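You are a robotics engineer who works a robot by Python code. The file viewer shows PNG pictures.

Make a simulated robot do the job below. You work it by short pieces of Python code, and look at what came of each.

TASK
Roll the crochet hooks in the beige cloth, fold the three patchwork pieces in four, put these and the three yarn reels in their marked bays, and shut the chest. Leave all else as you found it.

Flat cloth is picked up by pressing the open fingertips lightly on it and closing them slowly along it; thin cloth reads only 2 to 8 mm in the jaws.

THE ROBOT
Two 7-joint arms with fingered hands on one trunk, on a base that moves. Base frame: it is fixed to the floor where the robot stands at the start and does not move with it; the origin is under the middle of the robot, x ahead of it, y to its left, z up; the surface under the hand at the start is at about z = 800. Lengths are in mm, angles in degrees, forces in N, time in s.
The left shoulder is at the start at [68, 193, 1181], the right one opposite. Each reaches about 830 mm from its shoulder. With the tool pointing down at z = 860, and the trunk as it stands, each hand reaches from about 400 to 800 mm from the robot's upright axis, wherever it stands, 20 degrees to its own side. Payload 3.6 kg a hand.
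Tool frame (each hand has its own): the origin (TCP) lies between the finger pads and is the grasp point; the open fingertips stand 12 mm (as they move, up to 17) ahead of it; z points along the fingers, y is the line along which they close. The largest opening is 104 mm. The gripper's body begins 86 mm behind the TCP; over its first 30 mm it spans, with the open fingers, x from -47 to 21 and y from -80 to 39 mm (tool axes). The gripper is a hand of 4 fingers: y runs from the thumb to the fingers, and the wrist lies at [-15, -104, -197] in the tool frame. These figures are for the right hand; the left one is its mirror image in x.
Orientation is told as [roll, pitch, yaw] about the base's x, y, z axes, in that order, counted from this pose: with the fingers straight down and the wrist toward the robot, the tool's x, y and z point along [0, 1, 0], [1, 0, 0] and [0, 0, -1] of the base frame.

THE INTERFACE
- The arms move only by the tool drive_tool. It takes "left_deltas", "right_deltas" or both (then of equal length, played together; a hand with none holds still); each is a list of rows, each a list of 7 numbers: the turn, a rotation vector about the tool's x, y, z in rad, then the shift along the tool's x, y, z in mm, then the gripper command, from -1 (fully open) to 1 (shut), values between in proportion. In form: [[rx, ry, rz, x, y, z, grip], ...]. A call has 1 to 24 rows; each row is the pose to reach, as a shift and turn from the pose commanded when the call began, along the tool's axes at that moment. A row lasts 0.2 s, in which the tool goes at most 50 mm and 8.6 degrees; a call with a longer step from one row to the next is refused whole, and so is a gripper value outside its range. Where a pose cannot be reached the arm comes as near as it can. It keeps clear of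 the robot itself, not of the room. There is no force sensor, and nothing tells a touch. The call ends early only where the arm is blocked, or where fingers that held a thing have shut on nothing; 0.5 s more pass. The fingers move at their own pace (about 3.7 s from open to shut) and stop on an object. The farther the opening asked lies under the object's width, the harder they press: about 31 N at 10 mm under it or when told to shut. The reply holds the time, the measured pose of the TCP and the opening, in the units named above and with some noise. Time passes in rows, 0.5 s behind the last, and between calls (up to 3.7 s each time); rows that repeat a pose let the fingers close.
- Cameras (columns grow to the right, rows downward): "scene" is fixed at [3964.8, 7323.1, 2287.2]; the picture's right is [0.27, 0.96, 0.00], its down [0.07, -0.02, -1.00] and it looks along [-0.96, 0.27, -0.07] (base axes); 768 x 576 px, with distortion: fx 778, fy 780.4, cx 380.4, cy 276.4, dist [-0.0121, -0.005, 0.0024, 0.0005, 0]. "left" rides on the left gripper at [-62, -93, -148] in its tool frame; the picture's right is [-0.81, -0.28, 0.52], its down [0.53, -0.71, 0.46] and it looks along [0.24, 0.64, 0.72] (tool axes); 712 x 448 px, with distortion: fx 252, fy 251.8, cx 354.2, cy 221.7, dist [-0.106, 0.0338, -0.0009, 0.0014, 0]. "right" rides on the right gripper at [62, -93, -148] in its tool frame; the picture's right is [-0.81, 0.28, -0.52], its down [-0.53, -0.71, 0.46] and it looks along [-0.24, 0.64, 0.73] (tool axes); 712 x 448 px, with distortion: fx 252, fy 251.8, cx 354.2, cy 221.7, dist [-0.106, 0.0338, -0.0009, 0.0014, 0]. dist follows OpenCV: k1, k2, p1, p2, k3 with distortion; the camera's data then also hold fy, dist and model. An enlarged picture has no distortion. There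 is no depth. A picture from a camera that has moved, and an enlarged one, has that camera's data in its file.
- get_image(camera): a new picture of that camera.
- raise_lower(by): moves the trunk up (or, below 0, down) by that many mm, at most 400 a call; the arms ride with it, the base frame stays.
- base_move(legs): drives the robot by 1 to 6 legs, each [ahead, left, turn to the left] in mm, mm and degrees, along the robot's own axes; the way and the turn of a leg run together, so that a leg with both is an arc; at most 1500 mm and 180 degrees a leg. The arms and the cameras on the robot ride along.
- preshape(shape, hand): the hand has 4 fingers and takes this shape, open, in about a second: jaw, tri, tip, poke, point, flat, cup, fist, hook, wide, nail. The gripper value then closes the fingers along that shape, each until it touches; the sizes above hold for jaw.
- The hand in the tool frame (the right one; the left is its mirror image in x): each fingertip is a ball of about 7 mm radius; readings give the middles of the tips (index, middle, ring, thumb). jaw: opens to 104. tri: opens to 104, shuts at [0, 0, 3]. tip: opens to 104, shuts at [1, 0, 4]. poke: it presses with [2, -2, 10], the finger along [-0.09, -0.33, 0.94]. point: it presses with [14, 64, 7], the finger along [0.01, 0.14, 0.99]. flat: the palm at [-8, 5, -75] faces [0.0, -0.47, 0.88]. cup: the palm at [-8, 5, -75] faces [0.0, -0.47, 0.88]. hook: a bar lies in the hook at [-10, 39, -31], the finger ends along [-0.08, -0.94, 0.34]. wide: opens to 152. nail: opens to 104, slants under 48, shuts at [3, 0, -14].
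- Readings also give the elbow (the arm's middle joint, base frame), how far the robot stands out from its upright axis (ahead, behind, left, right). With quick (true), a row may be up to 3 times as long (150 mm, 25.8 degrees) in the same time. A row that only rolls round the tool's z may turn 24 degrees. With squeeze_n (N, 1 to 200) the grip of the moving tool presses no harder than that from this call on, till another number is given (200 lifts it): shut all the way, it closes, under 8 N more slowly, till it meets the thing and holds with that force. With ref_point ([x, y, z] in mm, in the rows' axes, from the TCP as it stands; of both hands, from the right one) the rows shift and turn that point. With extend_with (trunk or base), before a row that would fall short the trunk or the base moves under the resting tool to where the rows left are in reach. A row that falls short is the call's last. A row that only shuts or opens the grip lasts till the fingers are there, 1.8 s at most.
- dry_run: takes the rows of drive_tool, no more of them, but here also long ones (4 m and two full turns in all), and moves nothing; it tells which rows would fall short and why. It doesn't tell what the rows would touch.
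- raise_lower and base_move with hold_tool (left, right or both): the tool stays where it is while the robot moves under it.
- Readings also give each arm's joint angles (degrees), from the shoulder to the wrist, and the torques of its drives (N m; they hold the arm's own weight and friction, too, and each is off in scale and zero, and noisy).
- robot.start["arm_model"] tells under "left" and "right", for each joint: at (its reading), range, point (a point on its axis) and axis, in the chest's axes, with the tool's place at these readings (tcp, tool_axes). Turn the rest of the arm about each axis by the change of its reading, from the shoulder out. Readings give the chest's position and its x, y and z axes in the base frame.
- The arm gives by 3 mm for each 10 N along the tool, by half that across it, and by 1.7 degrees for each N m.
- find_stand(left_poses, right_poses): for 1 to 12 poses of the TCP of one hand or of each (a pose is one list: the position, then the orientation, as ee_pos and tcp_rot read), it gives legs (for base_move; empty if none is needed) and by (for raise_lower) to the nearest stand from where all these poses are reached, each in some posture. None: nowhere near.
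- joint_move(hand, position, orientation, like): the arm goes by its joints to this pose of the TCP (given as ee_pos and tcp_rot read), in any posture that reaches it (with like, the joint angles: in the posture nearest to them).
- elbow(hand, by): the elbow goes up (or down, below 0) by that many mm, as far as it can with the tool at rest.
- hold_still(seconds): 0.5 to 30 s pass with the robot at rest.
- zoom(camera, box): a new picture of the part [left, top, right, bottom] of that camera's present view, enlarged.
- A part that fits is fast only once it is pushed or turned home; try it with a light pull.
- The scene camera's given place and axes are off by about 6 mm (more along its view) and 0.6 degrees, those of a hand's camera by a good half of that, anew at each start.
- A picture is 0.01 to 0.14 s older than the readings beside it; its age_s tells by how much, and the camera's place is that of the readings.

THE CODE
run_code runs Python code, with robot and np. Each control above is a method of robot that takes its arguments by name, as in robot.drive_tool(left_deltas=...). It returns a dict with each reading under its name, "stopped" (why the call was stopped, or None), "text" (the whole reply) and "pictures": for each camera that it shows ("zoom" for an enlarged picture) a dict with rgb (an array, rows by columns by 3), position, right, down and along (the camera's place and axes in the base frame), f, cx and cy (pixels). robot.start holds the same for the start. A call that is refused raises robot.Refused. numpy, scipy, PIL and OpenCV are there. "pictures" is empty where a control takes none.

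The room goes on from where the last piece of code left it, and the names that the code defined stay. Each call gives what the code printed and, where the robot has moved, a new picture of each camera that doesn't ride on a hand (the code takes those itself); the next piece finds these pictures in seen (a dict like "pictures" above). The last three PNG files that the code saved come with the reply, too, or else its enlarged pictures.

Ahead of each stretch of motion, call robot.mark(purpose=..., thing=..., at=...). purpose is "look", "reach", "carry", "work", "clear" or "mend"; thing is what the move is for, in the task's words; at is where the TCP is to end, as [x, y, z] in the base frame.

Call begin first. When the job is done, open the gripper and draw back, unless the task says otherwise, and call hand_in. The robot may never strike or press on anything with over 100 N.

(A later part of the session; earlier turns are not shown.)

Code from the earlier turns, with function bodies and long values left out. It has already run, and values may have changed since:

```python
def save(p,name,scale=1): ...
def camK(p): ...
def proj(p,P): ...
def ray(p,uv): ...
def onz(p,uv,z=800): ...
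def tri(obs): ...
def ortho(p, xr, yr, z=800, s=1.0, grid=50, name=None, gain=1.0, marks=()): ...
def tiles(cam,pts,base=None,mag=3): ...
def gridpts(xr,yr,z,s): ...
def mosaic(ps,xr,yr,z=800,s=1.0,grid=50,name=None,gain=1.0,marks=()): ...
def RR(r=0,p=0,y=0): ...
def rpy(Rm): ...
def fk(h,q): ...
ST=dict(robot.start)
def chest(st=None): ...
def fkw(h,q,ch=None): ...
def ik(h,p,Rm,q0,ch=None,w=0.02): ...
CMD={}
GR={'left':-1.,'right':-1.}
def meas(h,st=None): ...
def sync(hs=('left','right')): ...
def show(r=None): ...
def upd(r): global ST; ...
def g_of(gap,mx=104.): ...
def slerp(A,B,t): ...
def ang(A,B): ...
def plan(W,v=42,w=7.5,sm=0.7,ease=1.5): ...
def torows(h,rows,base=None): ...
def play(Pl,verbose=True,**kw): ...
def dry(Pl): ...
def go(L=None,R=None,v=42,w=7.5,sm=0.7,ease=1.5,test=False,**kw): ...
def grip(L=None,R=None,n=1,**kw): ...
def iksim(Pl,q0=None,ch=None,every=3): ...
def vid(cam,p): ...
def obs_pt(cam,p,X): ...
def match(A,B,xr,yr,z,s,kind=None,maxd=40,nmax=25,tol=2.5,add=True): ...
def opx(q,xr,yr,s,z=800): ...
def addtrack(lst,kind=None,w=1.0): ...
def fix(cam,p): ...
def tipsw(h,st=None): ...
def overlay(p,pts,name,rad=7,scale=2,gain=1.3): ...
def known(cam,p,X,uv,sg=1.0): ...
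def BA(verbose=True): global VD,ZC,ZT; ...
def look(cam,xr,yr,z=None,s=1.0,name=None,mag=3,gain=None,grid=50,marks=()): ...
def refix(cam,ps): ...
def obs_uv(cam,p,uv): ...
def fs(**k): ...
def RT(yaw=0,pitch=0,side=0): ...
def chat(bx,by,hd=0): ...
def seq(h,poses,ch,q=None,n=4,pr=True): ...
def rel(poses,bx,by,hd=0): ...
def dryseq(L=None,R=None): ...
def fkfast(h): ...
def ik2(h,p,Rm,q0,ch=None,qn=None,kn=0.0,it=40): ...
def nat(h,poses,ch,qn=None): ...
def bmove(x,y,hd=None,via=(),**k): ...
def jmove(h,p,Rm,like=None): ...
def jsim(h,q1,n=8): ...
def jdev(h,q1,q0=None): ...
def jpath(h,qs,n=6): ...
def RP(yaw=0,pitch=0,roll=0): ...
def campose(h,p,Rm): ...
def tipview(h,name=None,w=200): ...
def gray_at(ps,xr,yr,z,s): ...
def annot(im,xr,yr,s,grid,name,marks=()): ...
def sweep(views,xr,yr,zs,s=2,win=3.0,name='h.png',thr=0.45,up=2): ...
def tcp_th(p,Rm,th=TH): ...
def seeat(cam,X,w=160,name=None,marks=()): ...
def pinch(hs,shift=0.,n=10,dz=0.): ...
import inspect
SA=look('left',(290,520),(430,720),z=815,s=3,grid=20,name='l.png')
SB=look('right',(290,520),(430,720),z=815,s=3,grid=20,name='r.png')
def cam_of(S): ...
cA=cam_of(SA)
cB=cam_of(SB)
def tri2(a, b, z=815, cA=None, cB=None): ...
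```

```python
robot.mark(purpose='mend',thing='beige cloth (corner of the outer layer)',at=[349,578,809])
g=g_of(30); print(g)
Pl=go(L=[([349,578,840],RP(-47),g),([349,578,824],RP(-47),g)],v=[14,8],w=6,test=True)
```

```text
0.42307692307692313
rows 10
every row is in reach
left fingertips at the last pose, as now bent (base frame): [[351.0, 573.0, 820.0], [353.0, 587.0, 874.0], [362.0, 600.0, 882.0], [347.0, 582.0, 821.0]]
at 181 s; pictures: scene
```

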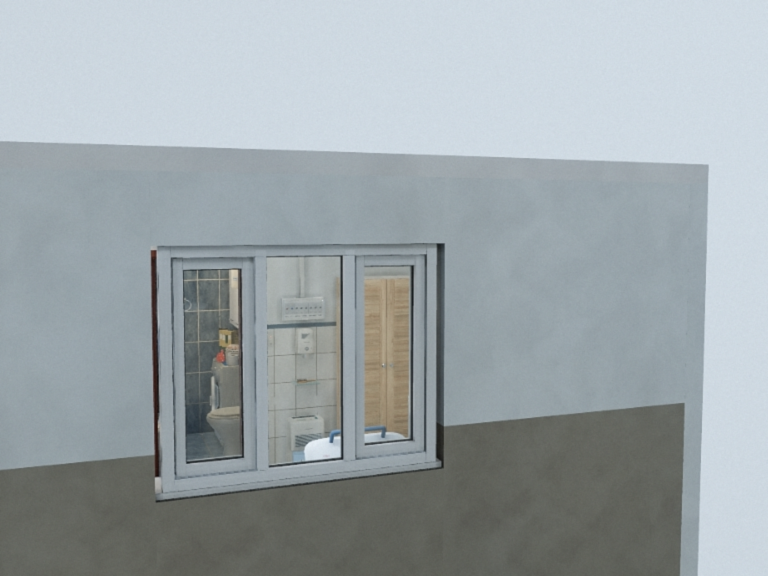

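```python
play(Pl); show(); print(tipsw('left').round(1))
tipview('left',w=200,name='l.png')
SB=look('right',(290,440),(500,680),z=805,s=5,grid=20,name='r.png')
```

```text
NOTE ["left joints allow a turn about the tool's z of: [20.0, -140.0]"]
left rows 10 at [349.3 577.9 824.1] [0.0, -0.1, -47.2] err [ 0.3 -0.1  0.1] 0.2 gap 30.8 q [108, 39, -110, 114, 44, -40, 48]
t 183.1 stopped None base [-111.5, 549.3, 0.8] chest [-60.0, 546.9, 1190.4] bow 27.1
  left [349.3, 577.9, 824.1] [0.0, -0.1, -47.2] gap 30.8 tip q [107.5, 39.4, -109.7, 113.6, 43.6, -40.5, 47.7] elb [206.0, 920.0, 1129.0]
  right [487.9, 482.0, 845.2] [5.7, 21.0, 15.1] gap 1.1 jaw q [106.6, 23.9, -94.5, 68.2, 79.4, -62.2, 35.4] elb [254.0, 259.0, 1125.0]
[[364.9 561.4 819.9]
 [353.9 586.6 871.2]
 [363.  600.2 880.1]
 [333.9 594.5 820.6]]
at 183 s; pictures: scene, l.png, r.png
```

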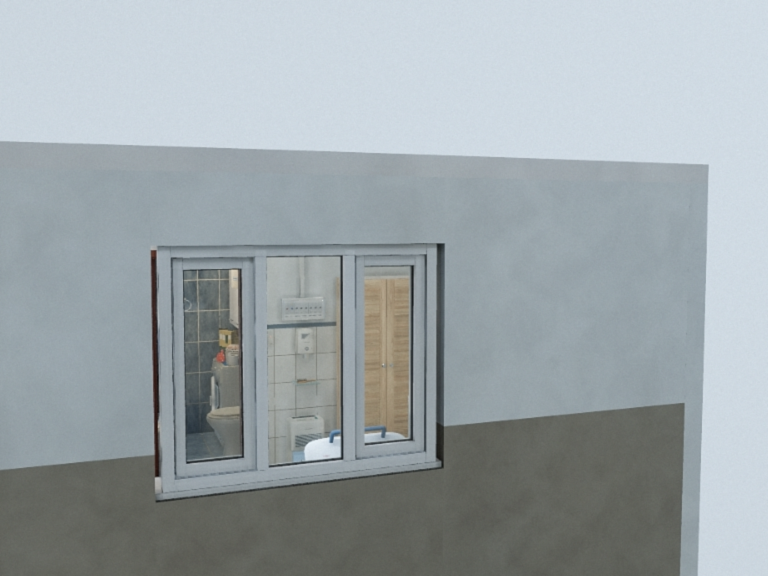

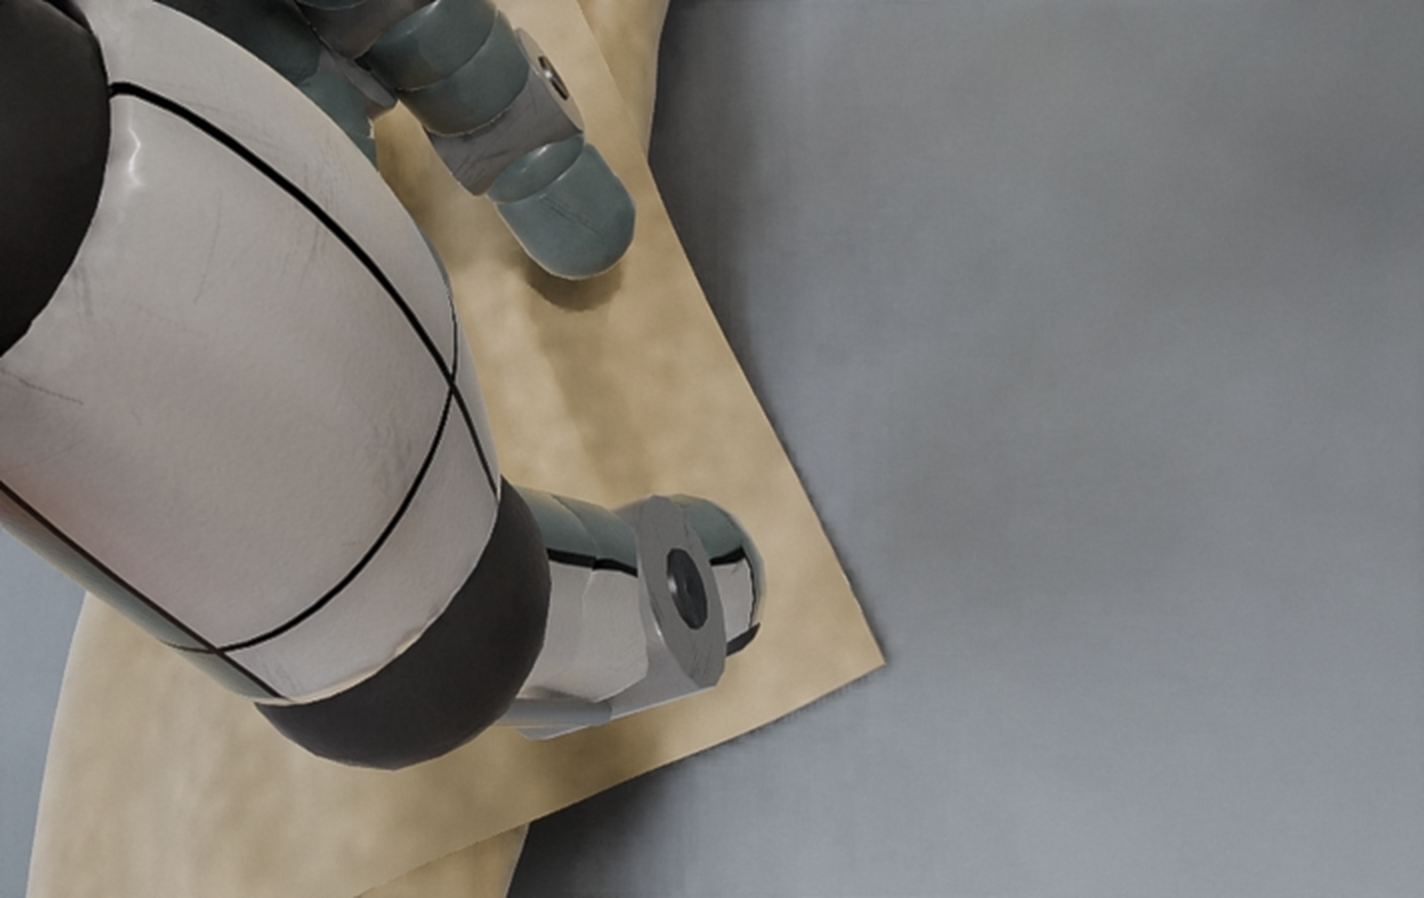

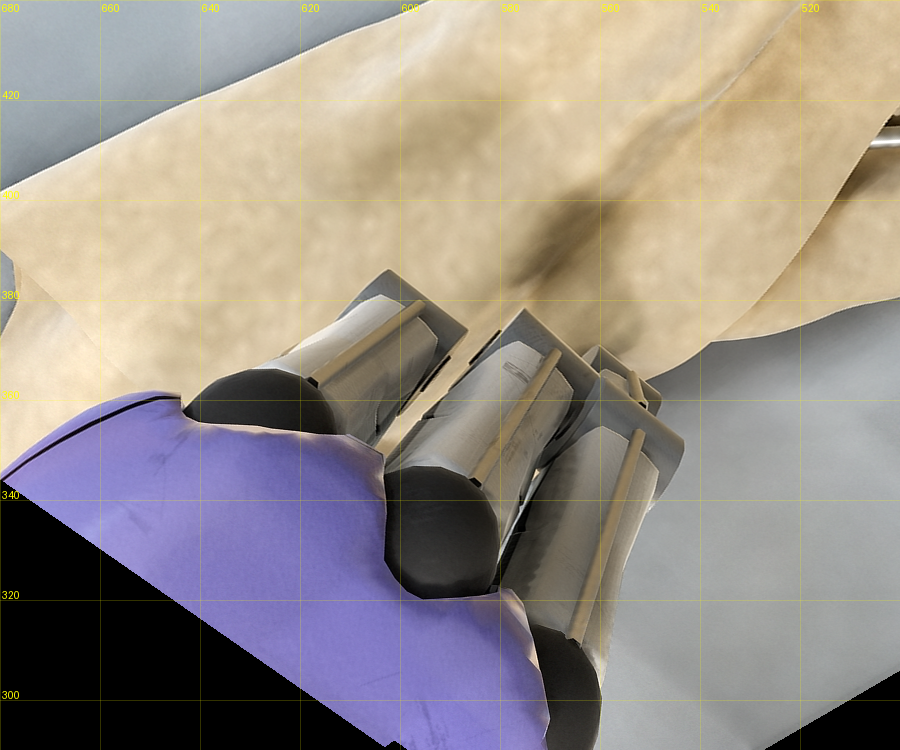

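```python
go(L=[([348.5,578.5,809.3],RP(-47),None)],v=6)
pinch(['left'],n=8)
show()
tipview('left',w=200,name='l.png')
```

```text
NOTE ["left joints allow a turn about the tool's z of: [20.0, -140.0]"]
left rows 4 at [348.8 577.9 811.8] [0.1, -0.3, -47.2] err [ 0.3 -0.6  2.5] 0.4 gap 31.3 q [105, 39, -110, 112, 42, -40, 48]
NOTE ["left joints allow a turn about the tool's z of: [20.0, -140.0]"]
left rows 8 at [348.4 578.3 810.2] [0.0, -0.1, -47.2] err [-0.1 -0.2  0.9] 0.2 gap 5.1 q [105, 39, -110, 112, 42, -40, 48]
t 186.9 stopped None base [-111.5, 549.3, 0.8] chest [-60.2, 546.8, 1190.4] bow 27.0
  left [348.4, 578.3, 810.2] [0.0, -0.1, -47.2] gap 5.1 tip q [105.3, 39.1, -109.6, 112.3, 41.6, -39.6, 47.9] elb [204.0, 919.0, 1119.0]
  right [487.7, 482.0, 845.2] [5.7, 21.0, 15.1] gap 1.1 jaw q [106.6, 23.9, -94.5, 68.2, 79.4, -62.2, 35.4] elb [254.0, 259.0, 1125.0]
at 187 s; pictures: scene, l.png
```

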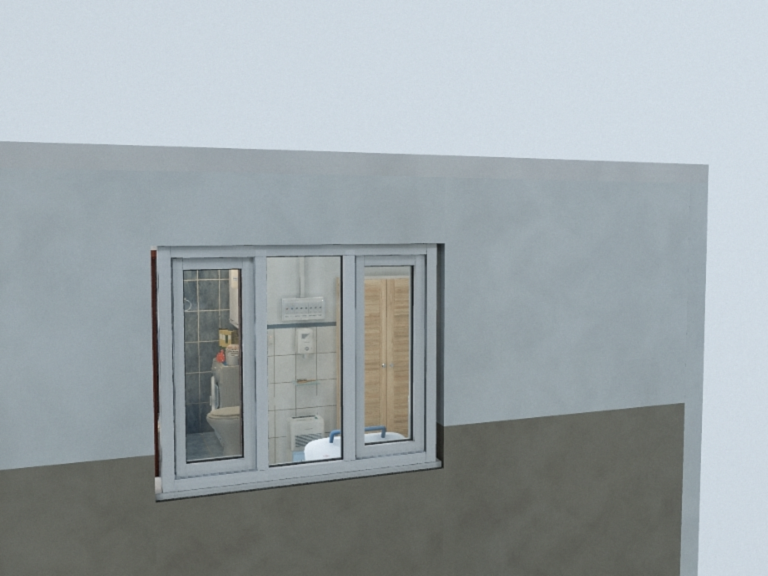

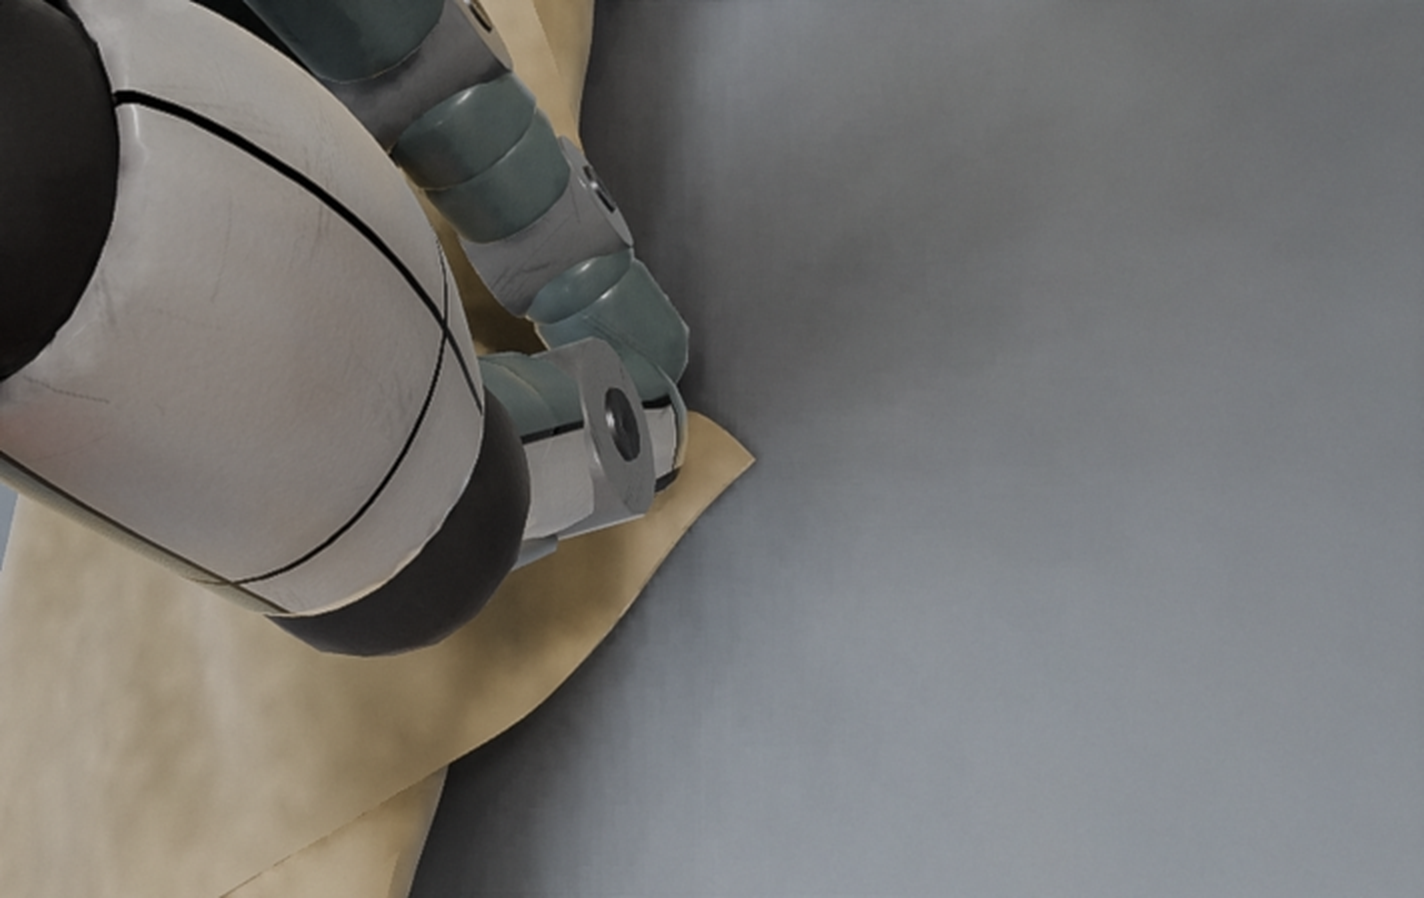

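```python
robot.mark(purpose='mend',thing='beige cloth (open the outer layer)',at=[372,605,870])
go(L=[([350,582,835],RP(-47),None),([372,605,870],RP(-44),None)],v=[10,16])
show()
tipview('left',w=300,name='l.png')
seeat('right',[390,570,840],w=420,name='r.png')
```

```text
STOPPED clock: 188.4
left_ee_pos: [359.4, 591.4, 849.3]
left_tcp_rot: [0.1, -0.2, -45.6]
left_finger_gap: 0.0
left_shape: tip
left_fingertips: [[-1.4, 4.9, 3.8], [9.0, -3.8, -49.6], [25.1, -7.1, -58.2], [1.9, -3.4, 2.1]]
left_joint angles: [112.1, 41.8, -109.8, 115.2, 48.5, -40.9, 46.1]
left_joint torques: [12.56, 0.14, 5.98, 1.05, -0.26, 0.46, -0.06]
left_elbow: [202.0, 931.0, 1147.0]
right_ee_pos: [487.9, 482.0, 845.2]
right_tcp_rot: [5.7, 21.0, 15.1]
right_finger_gap: 1.1
right_shape: jaw
right_fingertips: [[7.6, 8.0, 4.1], [-11.0, 4.5, 1.9], [-27.5, 3.1, 0.9], [1.4, -0.5, 0.5]]
right_joint angles: [106.9, 24.1, -94.4, 68.5, 79.4, -62.4, 35.5]
right_joint torques: [17.41, -0.48, 6.7, 0.25, -0.09, 0.44, 0.02]
right_elbow: [254.0, 258.0, 1124.0]
left joints allow a turn about the tool's z of: [20.0, -140.0]
trunk travel left (down, up): [-412.0, 124.0]
robot x, y, heading: [-111.5, 549.4, 0.8]
stands out: [670.0, 260.0, 450.0, 360.0]
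chest position: [-59.5, 547.0, 1188.5]
chest axes: [[0.8892, 0.0129, -0.4574], [-0.0146, 0.9999, -0.0001], [0.4573, 0.0067, 0.8893]]
stopped in row 6 (left hand): the held thing left the tool; the commanded pose is now the measured one
left rows 8 at [359.4 591.4 849.3] [0.1, -0.2, -45.6] err [0. 0. 0.] 0.0 gap 0.0 q [112, 42, -110, 115, 48, -41, 46]
t 188.4 stopped stopped in row 6 (left hand): the held thing left the tool; the commanded pose is now the measured one base [-111.5, 549.4, 0.8] chest [-59.5, 547.0, 1188.5] bow 27.2
  left [359.4, 591.4, 849.3] [0.1, -0.2, -45.6] gap 0.0 tip q [112.1, 41.8, -109.8, 115.2, 48.5, -40.9, 46.1] elb [202.0, 931.0, 1147.0]
  right [487.9, 482.0, 845.2] [5.7, 21.0, 15.1] gap 1.1 jaw q [106.9, 24.1, -94.4, 68.5, 79.4, -62.4, 35.5] elb [254.0, 258.0, 1124.0]
at 188 s; pictures: scene, l.png, r.png
```

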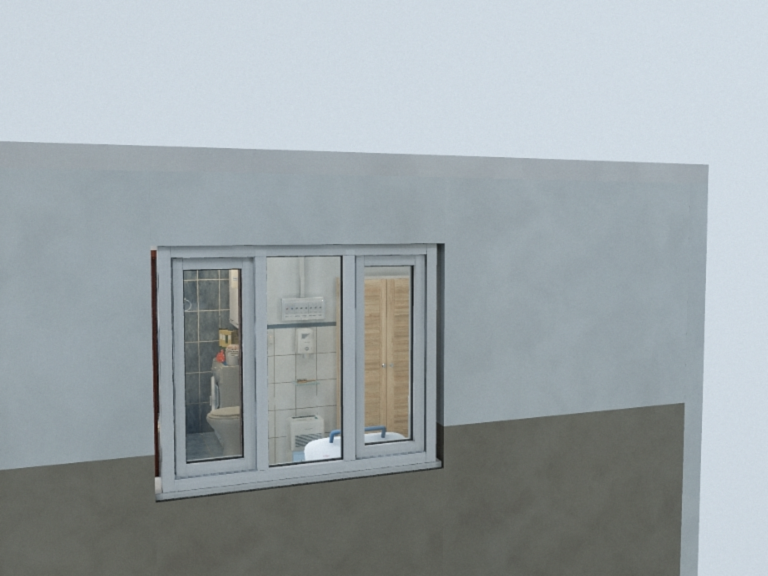

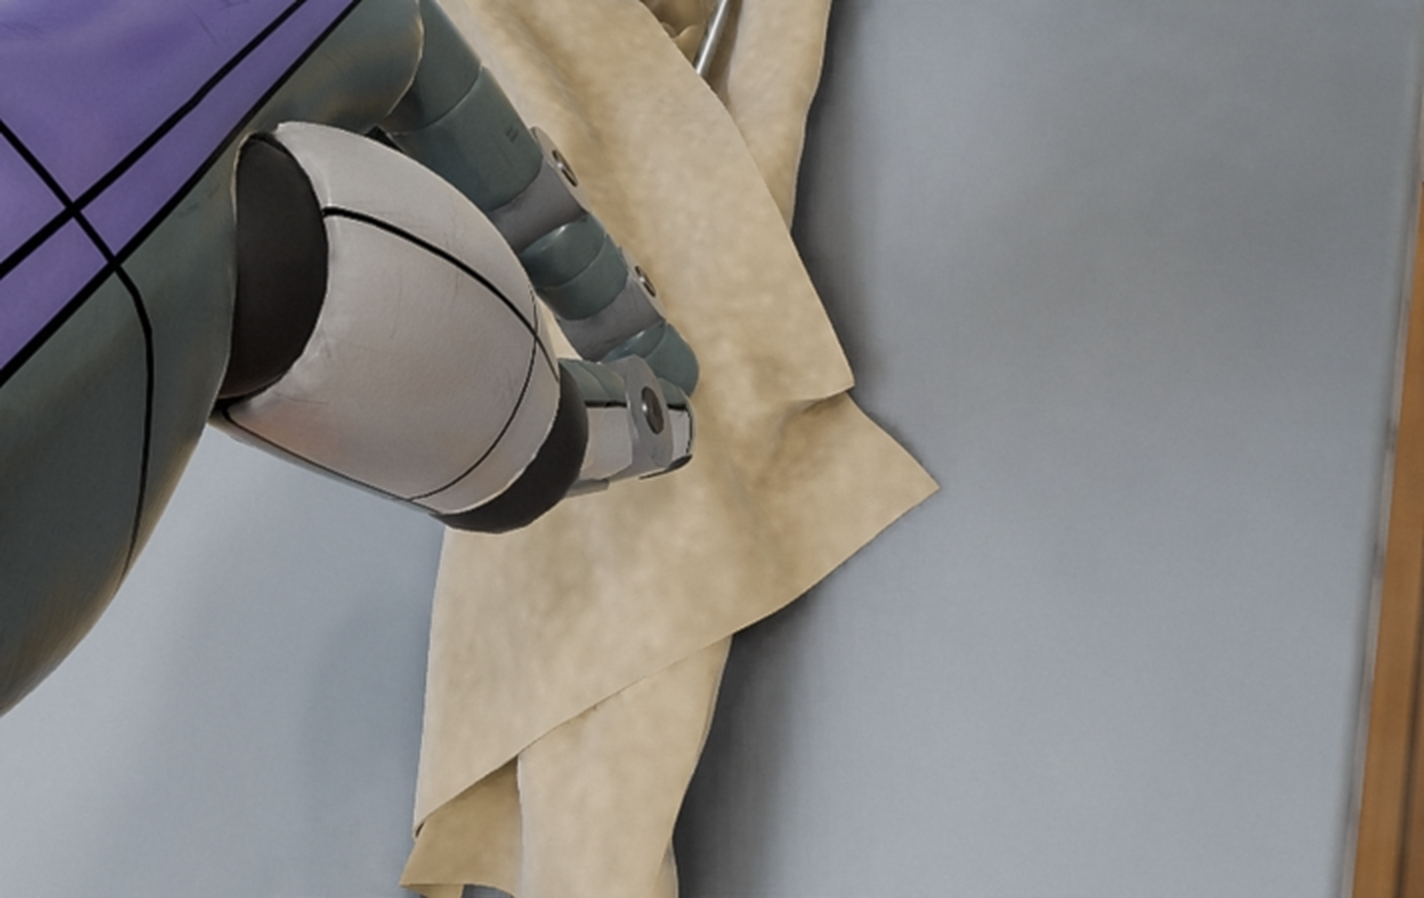

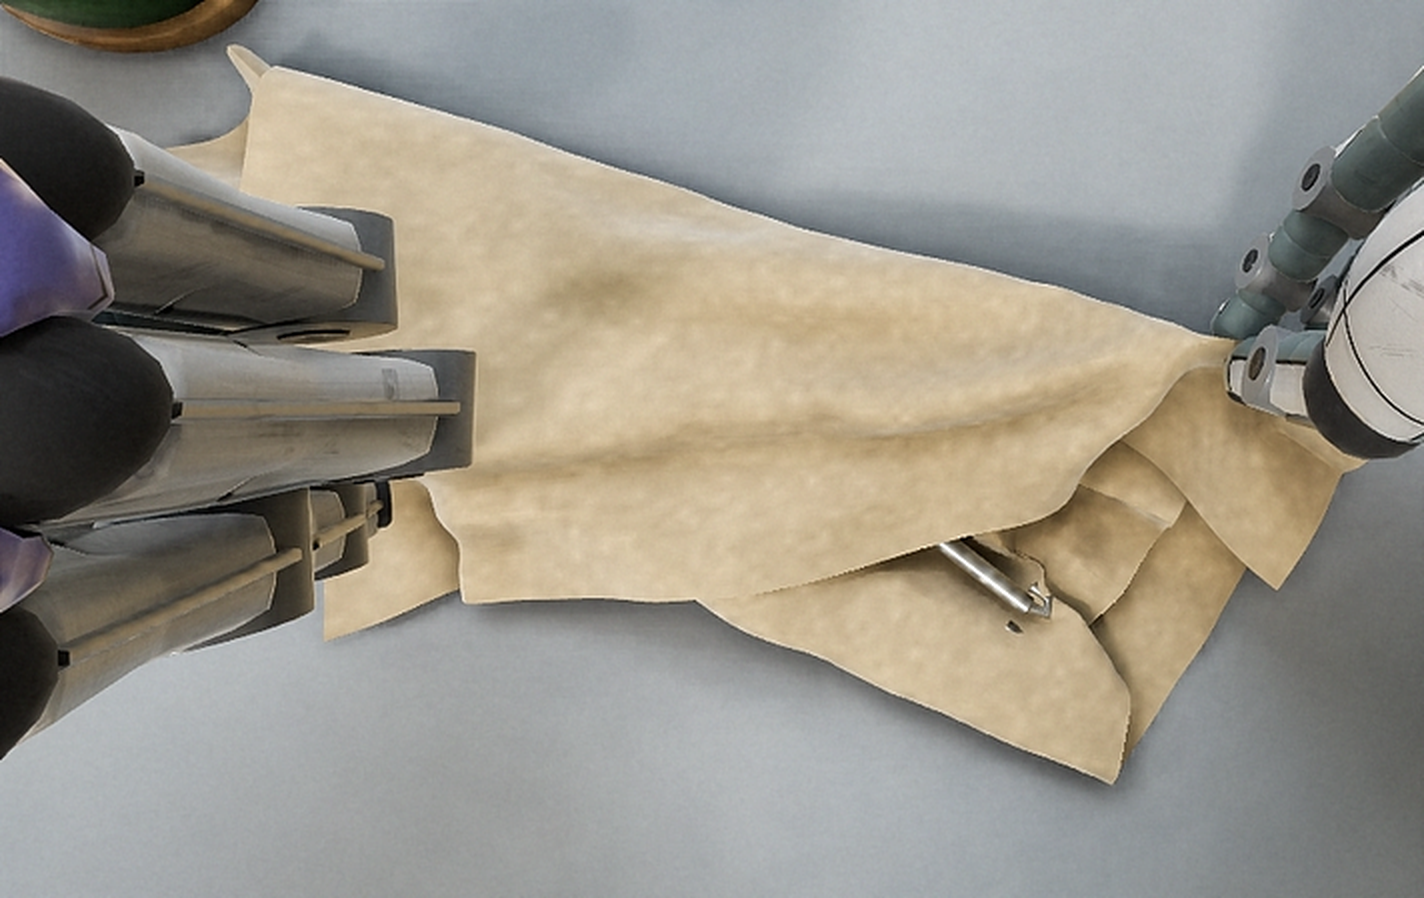

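```python
SA=look('left',(300,440),(500,660),z=810,s=5,grid=20,name='l.png')
SB=look('right',(300,440),(500,660),z=810,s=5,grid=20,name='r.png')
HZ=sweep([SA,SB],(300,440),(500,660),np.arange(795,840,0.7),s=3,win=2.5)
cA=cam_of(SA); cB=cam_of(SB); print(cA,cB)
```

```text
[246.42811419 612.54244762 998.31068909] [ 438.6024119   516.29489211 1020.27692975]
at 188 s; pictures: l.png, r.png, h.png
```

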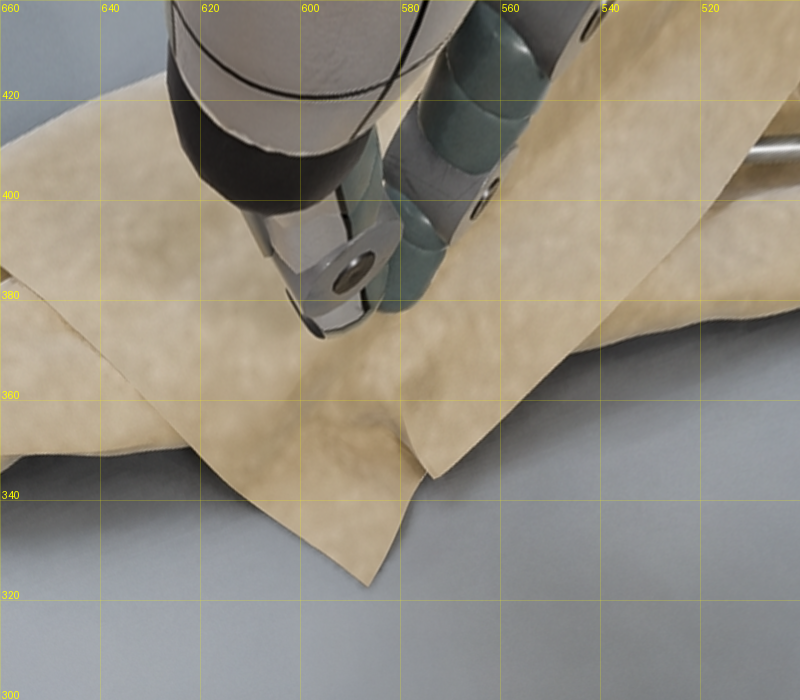

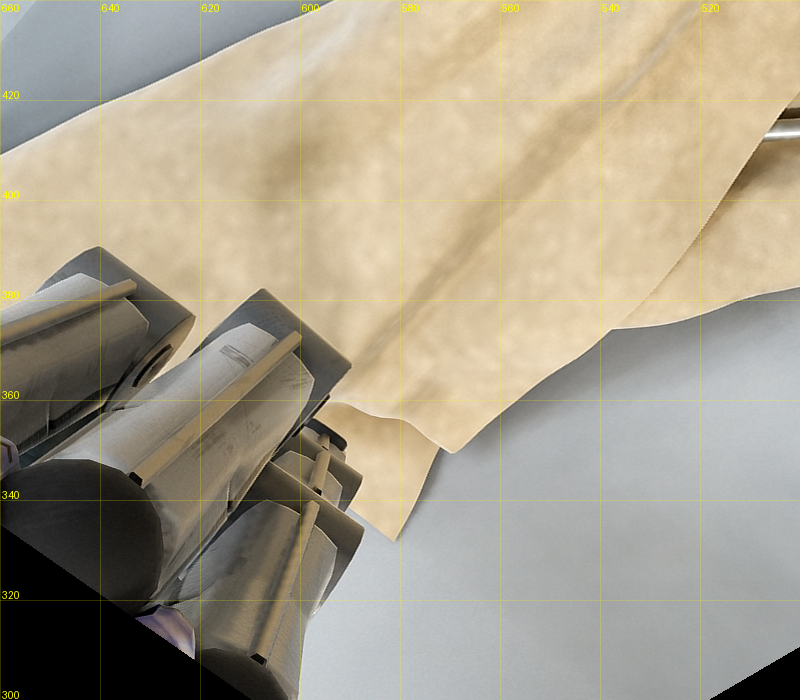

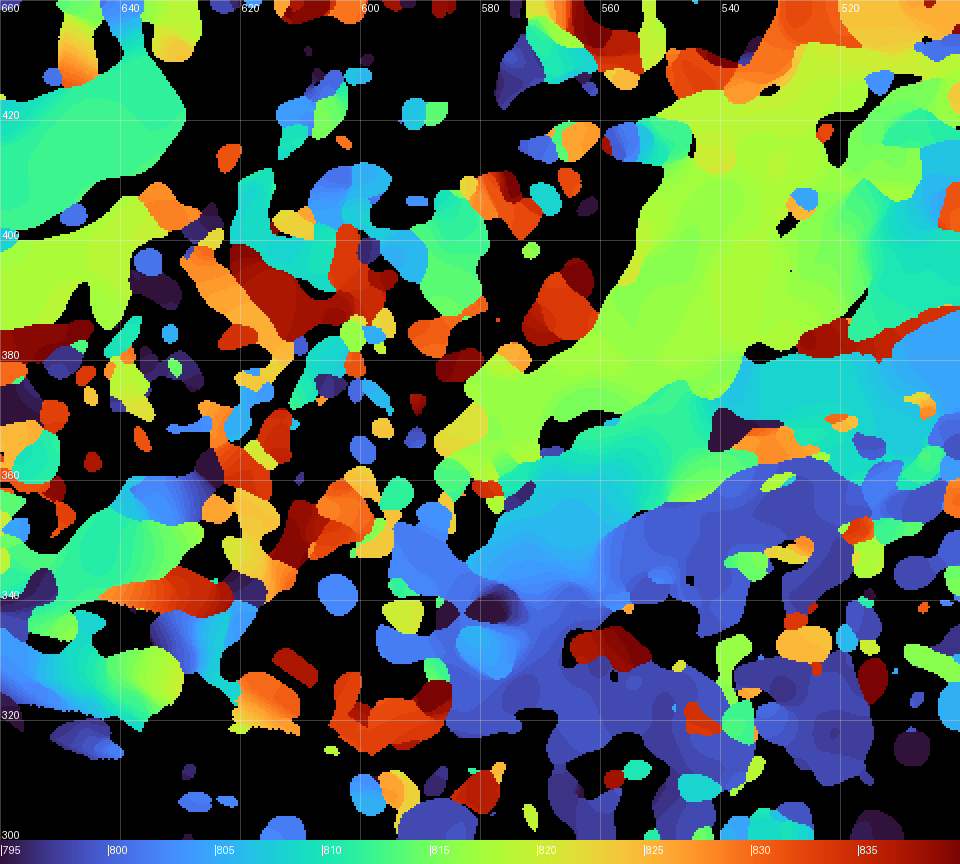

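```python
robot.mark(purpose='mend',thing='beige cloth (corner of the outer layer)',at=[349,575,809])
upd(robot.preshape(shape='tri',hand='left')); GR['left']=-1.
print(ST['left_fingertips'])
g=g_of(39)
Pl=go(L=[([352,580,842],RP(-62),g),([349,575,826],RP(-68),g)],v=[10,7],w=5,test=True)
```

```text
[[-8.0, 55.9, 4.2], [8.5, 55.4, 4.3], [24.8, -6.9, -55.5], [-0.5, -58.4, 2.1]]
rows 8
every row is in reach
left fingertips at the last pose, as now bent (base frame): [[363.0, 517.0, 823.0], [379.0, 523.0, 822.0], [370.0, 591.0, 881.0], [327.0, 631.0, 825.0]]
at 190 s; pictures: scene
```

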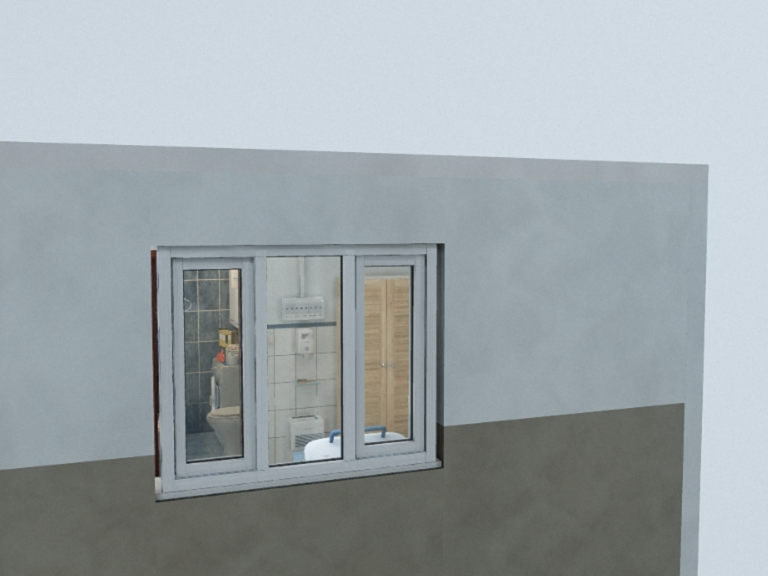

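```python
go(L=[([352,580,843],RP(-62),g),([349,575,827],RP(-68),g)],v=[6,4],w=3.5)
show(); print(tipsw('left').round(1))
tipview('left',w=200,name='l.png')
```

```text
NOTE ["left joints allow a turn about the tool's z of: [0.0, 0.0]"]
left rows 11 at [349.1 575.3 827. ] [0.1, 0.1, -68.0] err [0.1 0.3 0. ] 0.1 gap 37.0 q [118, 36, -120, 107, 75, -24, 9]
t 194.5 stopped None base [-111.5, 549.4, 0.8] chest [-59.3, 546.8, 1187.7] bow 27.3
  left [349.1, 575.3, 827.0] [0.1, 0.1, -68.0] gap 37.0 tri q [118.0, 36.1, -120.5, 107.1, 74.6, -24.5, 9.2] elb [220.0, 907.0, 1167.0]
  right [487.9, 482.0, 845.2] [5.7, 21.0, 15.1] gap 1.1 jaw q [107.1, 24.1, -94.4, 68.6, 79.4, -62.5, 35.6] elb [254.0, 258.0, 1124.0]
[[351.2 548.9 822.9]
 [367.3 553.9 822.6]
 [369.5 590.9 882.6]
 [338.6 599.7 824.2]]
at 195 s; pictures: scene, l.png
```

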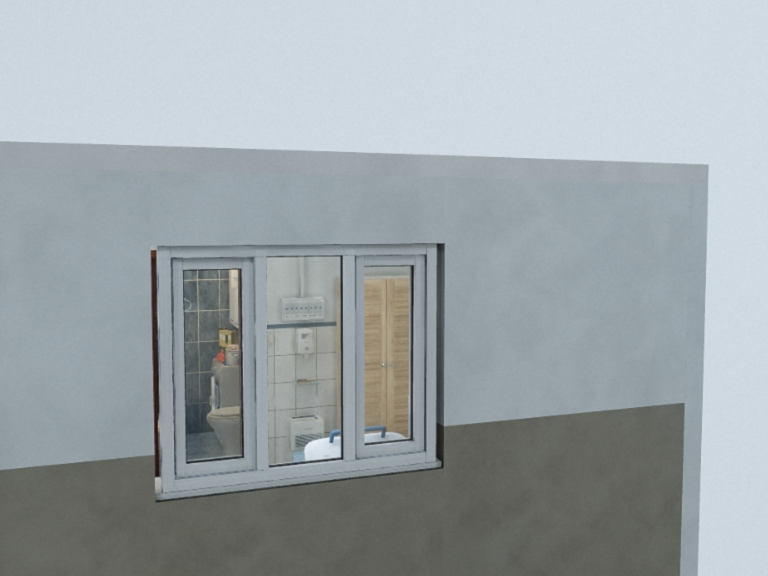

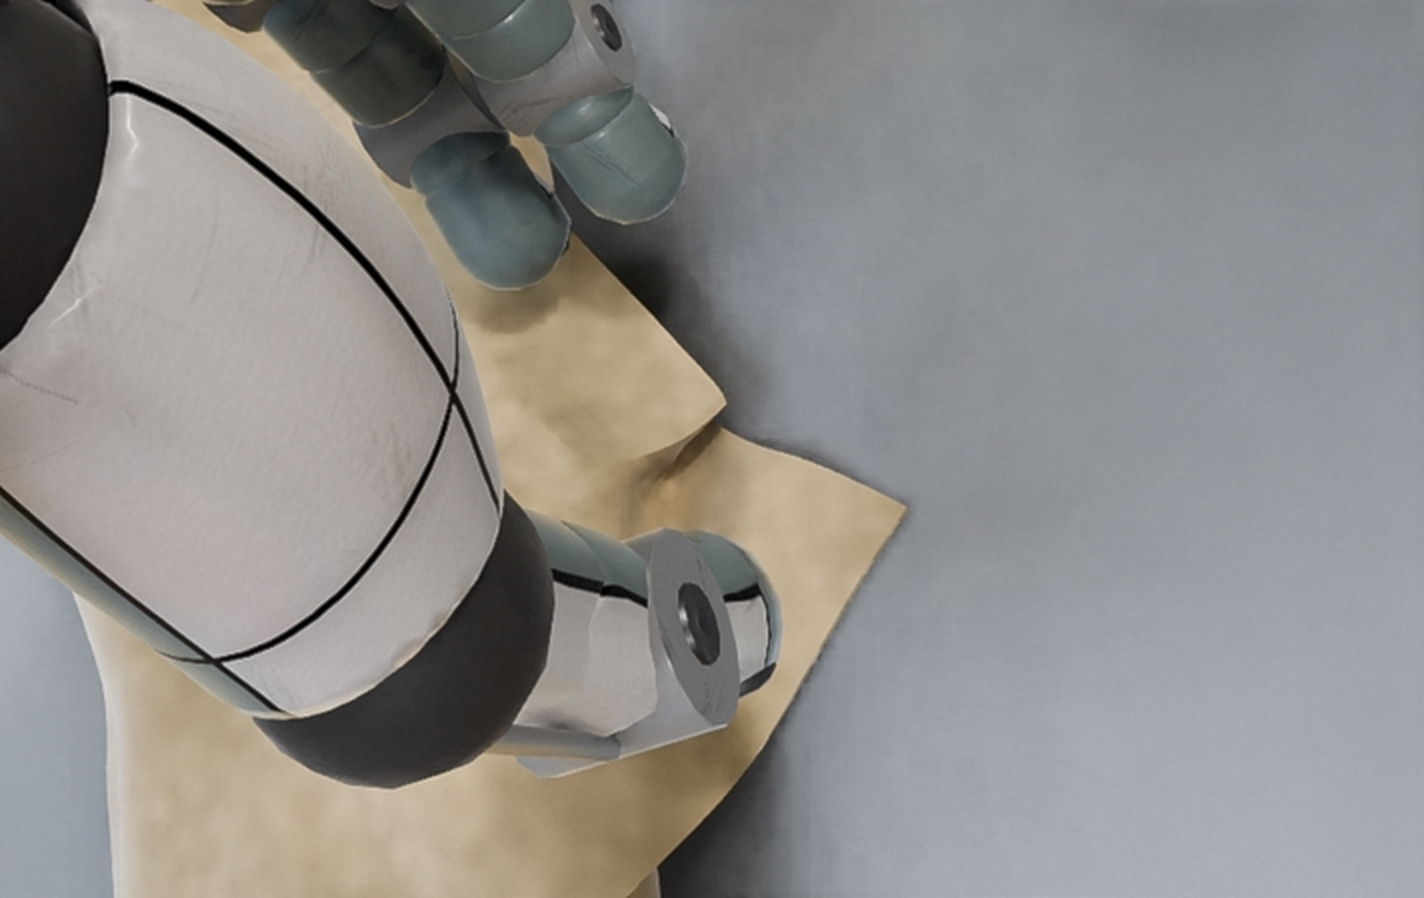

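```python
Rz=RT(-68,-1.5)
go(L=[([349.5,574,809.5],Rz,g_of(35))],v=6)
print(tipsw('left').round(1))
pinch(['left'],n=8)
show(); print(ST['left_fingertips'])
tipview('left',w=200,name='l.png')
```

```text
NOTE ["left joints allow a turn about the tool's z of: [0.0, 0.0]"]
left rows 5 at [350.  573.7 812.4] [0.1, -1.3, -68.1] err [ 0.5 -0.3  2.9] 0.2 gap 35.4 q [115, 36, -120, 106, 72, -22, 9]
[[351.3 548.6 809.2]
 [367.2 553.9 809.5]
 [369.9 590.5 867.8]
 [340.1 598.2 809.2]]
NOTE ["left joints allow a turn about the tool's z of: [0.0, 0.0]"]
left rows 8 at [350.4 574.  810.6] [0.1, -1.5, -68.1] err [0.9 0.  1.1] 0.1 gap 4.1 q [115, 36, -120, 105, 72, -22, 9]
t 198.5 stopped None base [-111.5, 549.4, 0.8] chest [-59.4, 546.8, 1187.8] bow 27.3
  left [350.4, 574.0, 810.6] [0.1, -1.5, -68.1] gap 4.1 tri q [115.0, 36.1, -120.3, 105.3, 72.2, -21.9, 9.0] elb [219.0, 907.0, 1153.0]
  right [487.8, 482.0, 845.2] [5.7, 21.0, 15.1] gap 1.1 jaw q [107.1, 24.1, -94.4, 68.6, 79.4, -62.5, 35.6] elb [254.0, 258.0, 1124.0]
[[-7.9, 4.9, 3.4], [9.0, 6.2, 1.6], [25.7, -5.3, -66.5], [-0.4, -1.7, -0.2]]
at 199 s; pictures: scene, l.png
```

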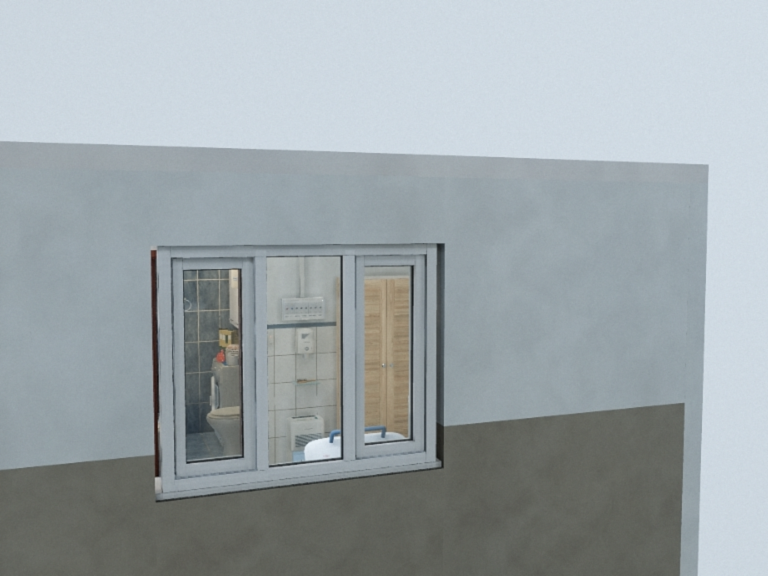

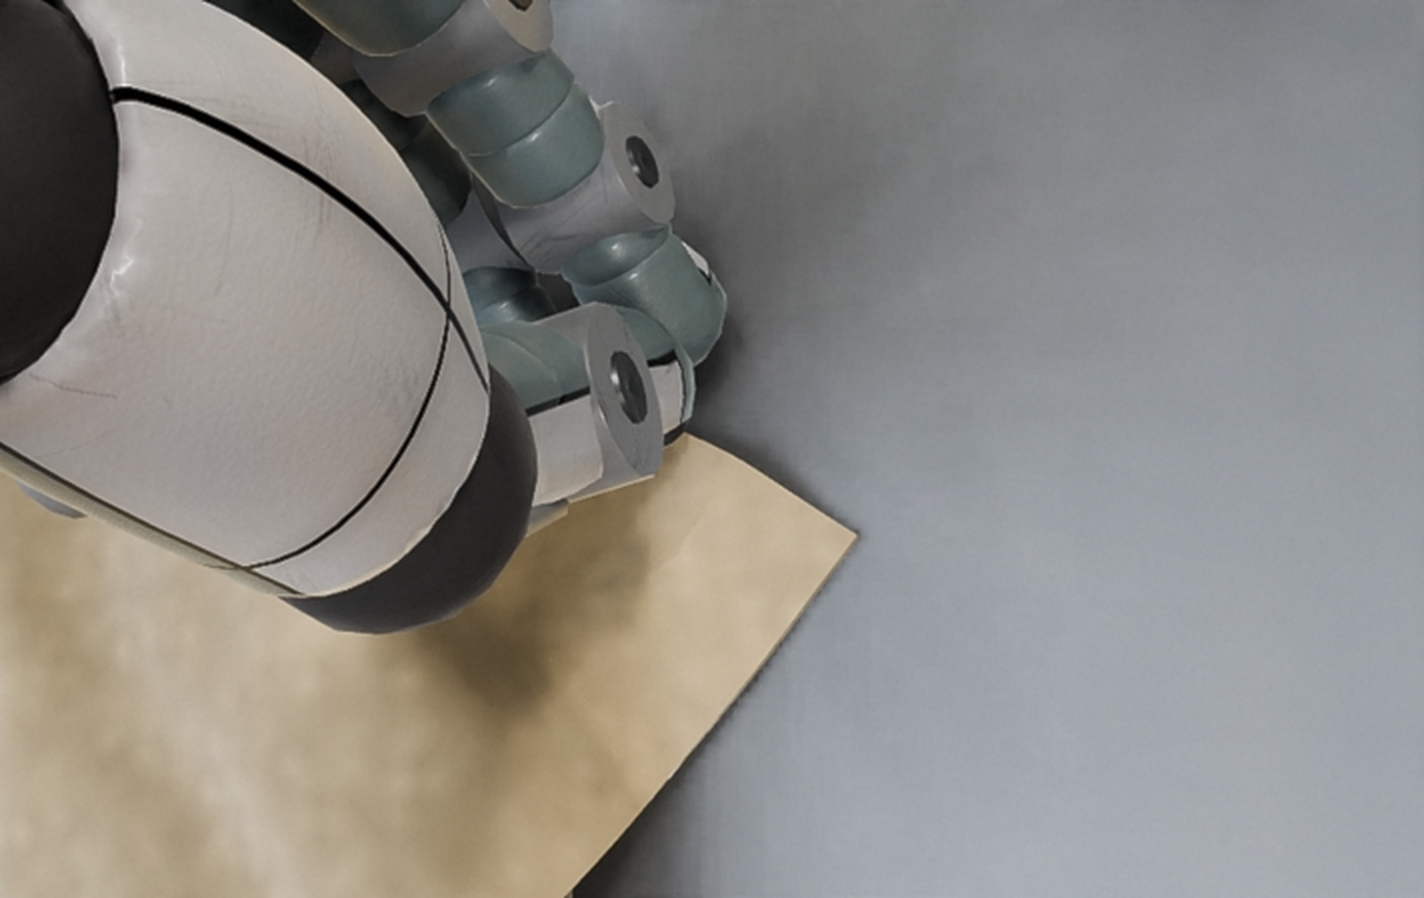

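```python
go(L=[([351,577,835],Rz,None)],v=9)
show(); print(ST['left_fingertips'])
tipview('left',w=300,name='l.png')
seeat('right',[390,570,830],w=420,name='r.png')
```

```text
STOPPED clock: 200.9
left_ee_pos: [350.8, 576.7, 832.5]
left_tcp_rot: [0.0, -1.4, -68.1]
left_finger_gap: 0.0
left_shape: tri
left_fingertips: [[-11.0, 1.4, 3.9], [9.2, -0.3, 3.4], [26.0, -7.3, -59.9], [-0.6, -2.6, 3.4]]
left_joint angles: [117.9, 37.5, -119.8, 107.5, 75.7, -23.6, 7.3]
left_joint torques: [13.86, 0.28, 6.25, 0.78, -0.03, 0.64, 0.06]
left_elbow: [216.0, 913.0, 1167.0]
right_ee_pos: [488.0, 482.0, 845.2]
right_tcp_rot: [5.7, 21.0, 15.1]
right_finger_gap: 1.1
right_shape: jaw
right_fingertips: [[7.6, 8.0, 4.1], [-11.0, 4.5, 1.9], [-27.5, 3.1, 0.9], [1.4, -0.5, 0.5]]
right_joint angles: [107.1, 24.1, -94.4, 68.6, 79.4, -62.5, 35.6]
right_joint torques: [17.37, -0.38, 6.91, 0.44, -0.07, 0.44, 0.02]
right_elbow: [254.0, 258.0, 1124.0]
left joints allow a turn about the tool's z of: [0.0, 0.0]
trunk travel left (down, up): [-411.0, 125.0]
robot x, y, heading: [-111.5, 549.3, 0.8]
stands out: [670.0, 260.0, 440.0, 360.0]
chest position: [-59.3, 546.8, 1187.7]
chest axes: [[0.8886, 0.013, -0.4585], [-0.0146, 0.9999, 0.0], [0.4584, 0.0067, 0.8887]]
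stopped in row 5 (left hand): the held thing left the tool; the commanded pose is now the measured one
left rows 5 at [350.8 576.7 832.5] [0.0, -1.4, -68.1] err [0. 0. 0.] 0.0 gap 0.0 q [118, 38, -120, 108, 76, -24, 7]
t 200.9 stopped stopped in row 5 (left hand): the held thing left the tool; the commanded pose is now the measured one base [-111.5, 549.3, 0.8] chest [-59.3, 546.8, 1187.7] bow 27.3
  left [350.8, 576.7, 832.5] [0.0, -1.4, -68.1] gap 0.0 tri q [117.9, 37.5, -119.8, 107.5, 75.7, -23.6, 7.3] elb [216.0, 913.0, 1167.0]
  right [488.0, 482.0, 845.2] [5.7, 21.0, 15.1] gap 1.1 jaw q [107.1, 24.1, -94.4, 68.6, 79.4, -62.5, 35.6] elb [254.0, 258.0, 1124.0]
[[-11.0, 1.4, 3.9], [9.2, -0.3, 3.4], [26.0, -7.3, -59.9], [-0.6, -2.6, 3.4]]
at 201 s; pictures: scene, l.png, r.png
```

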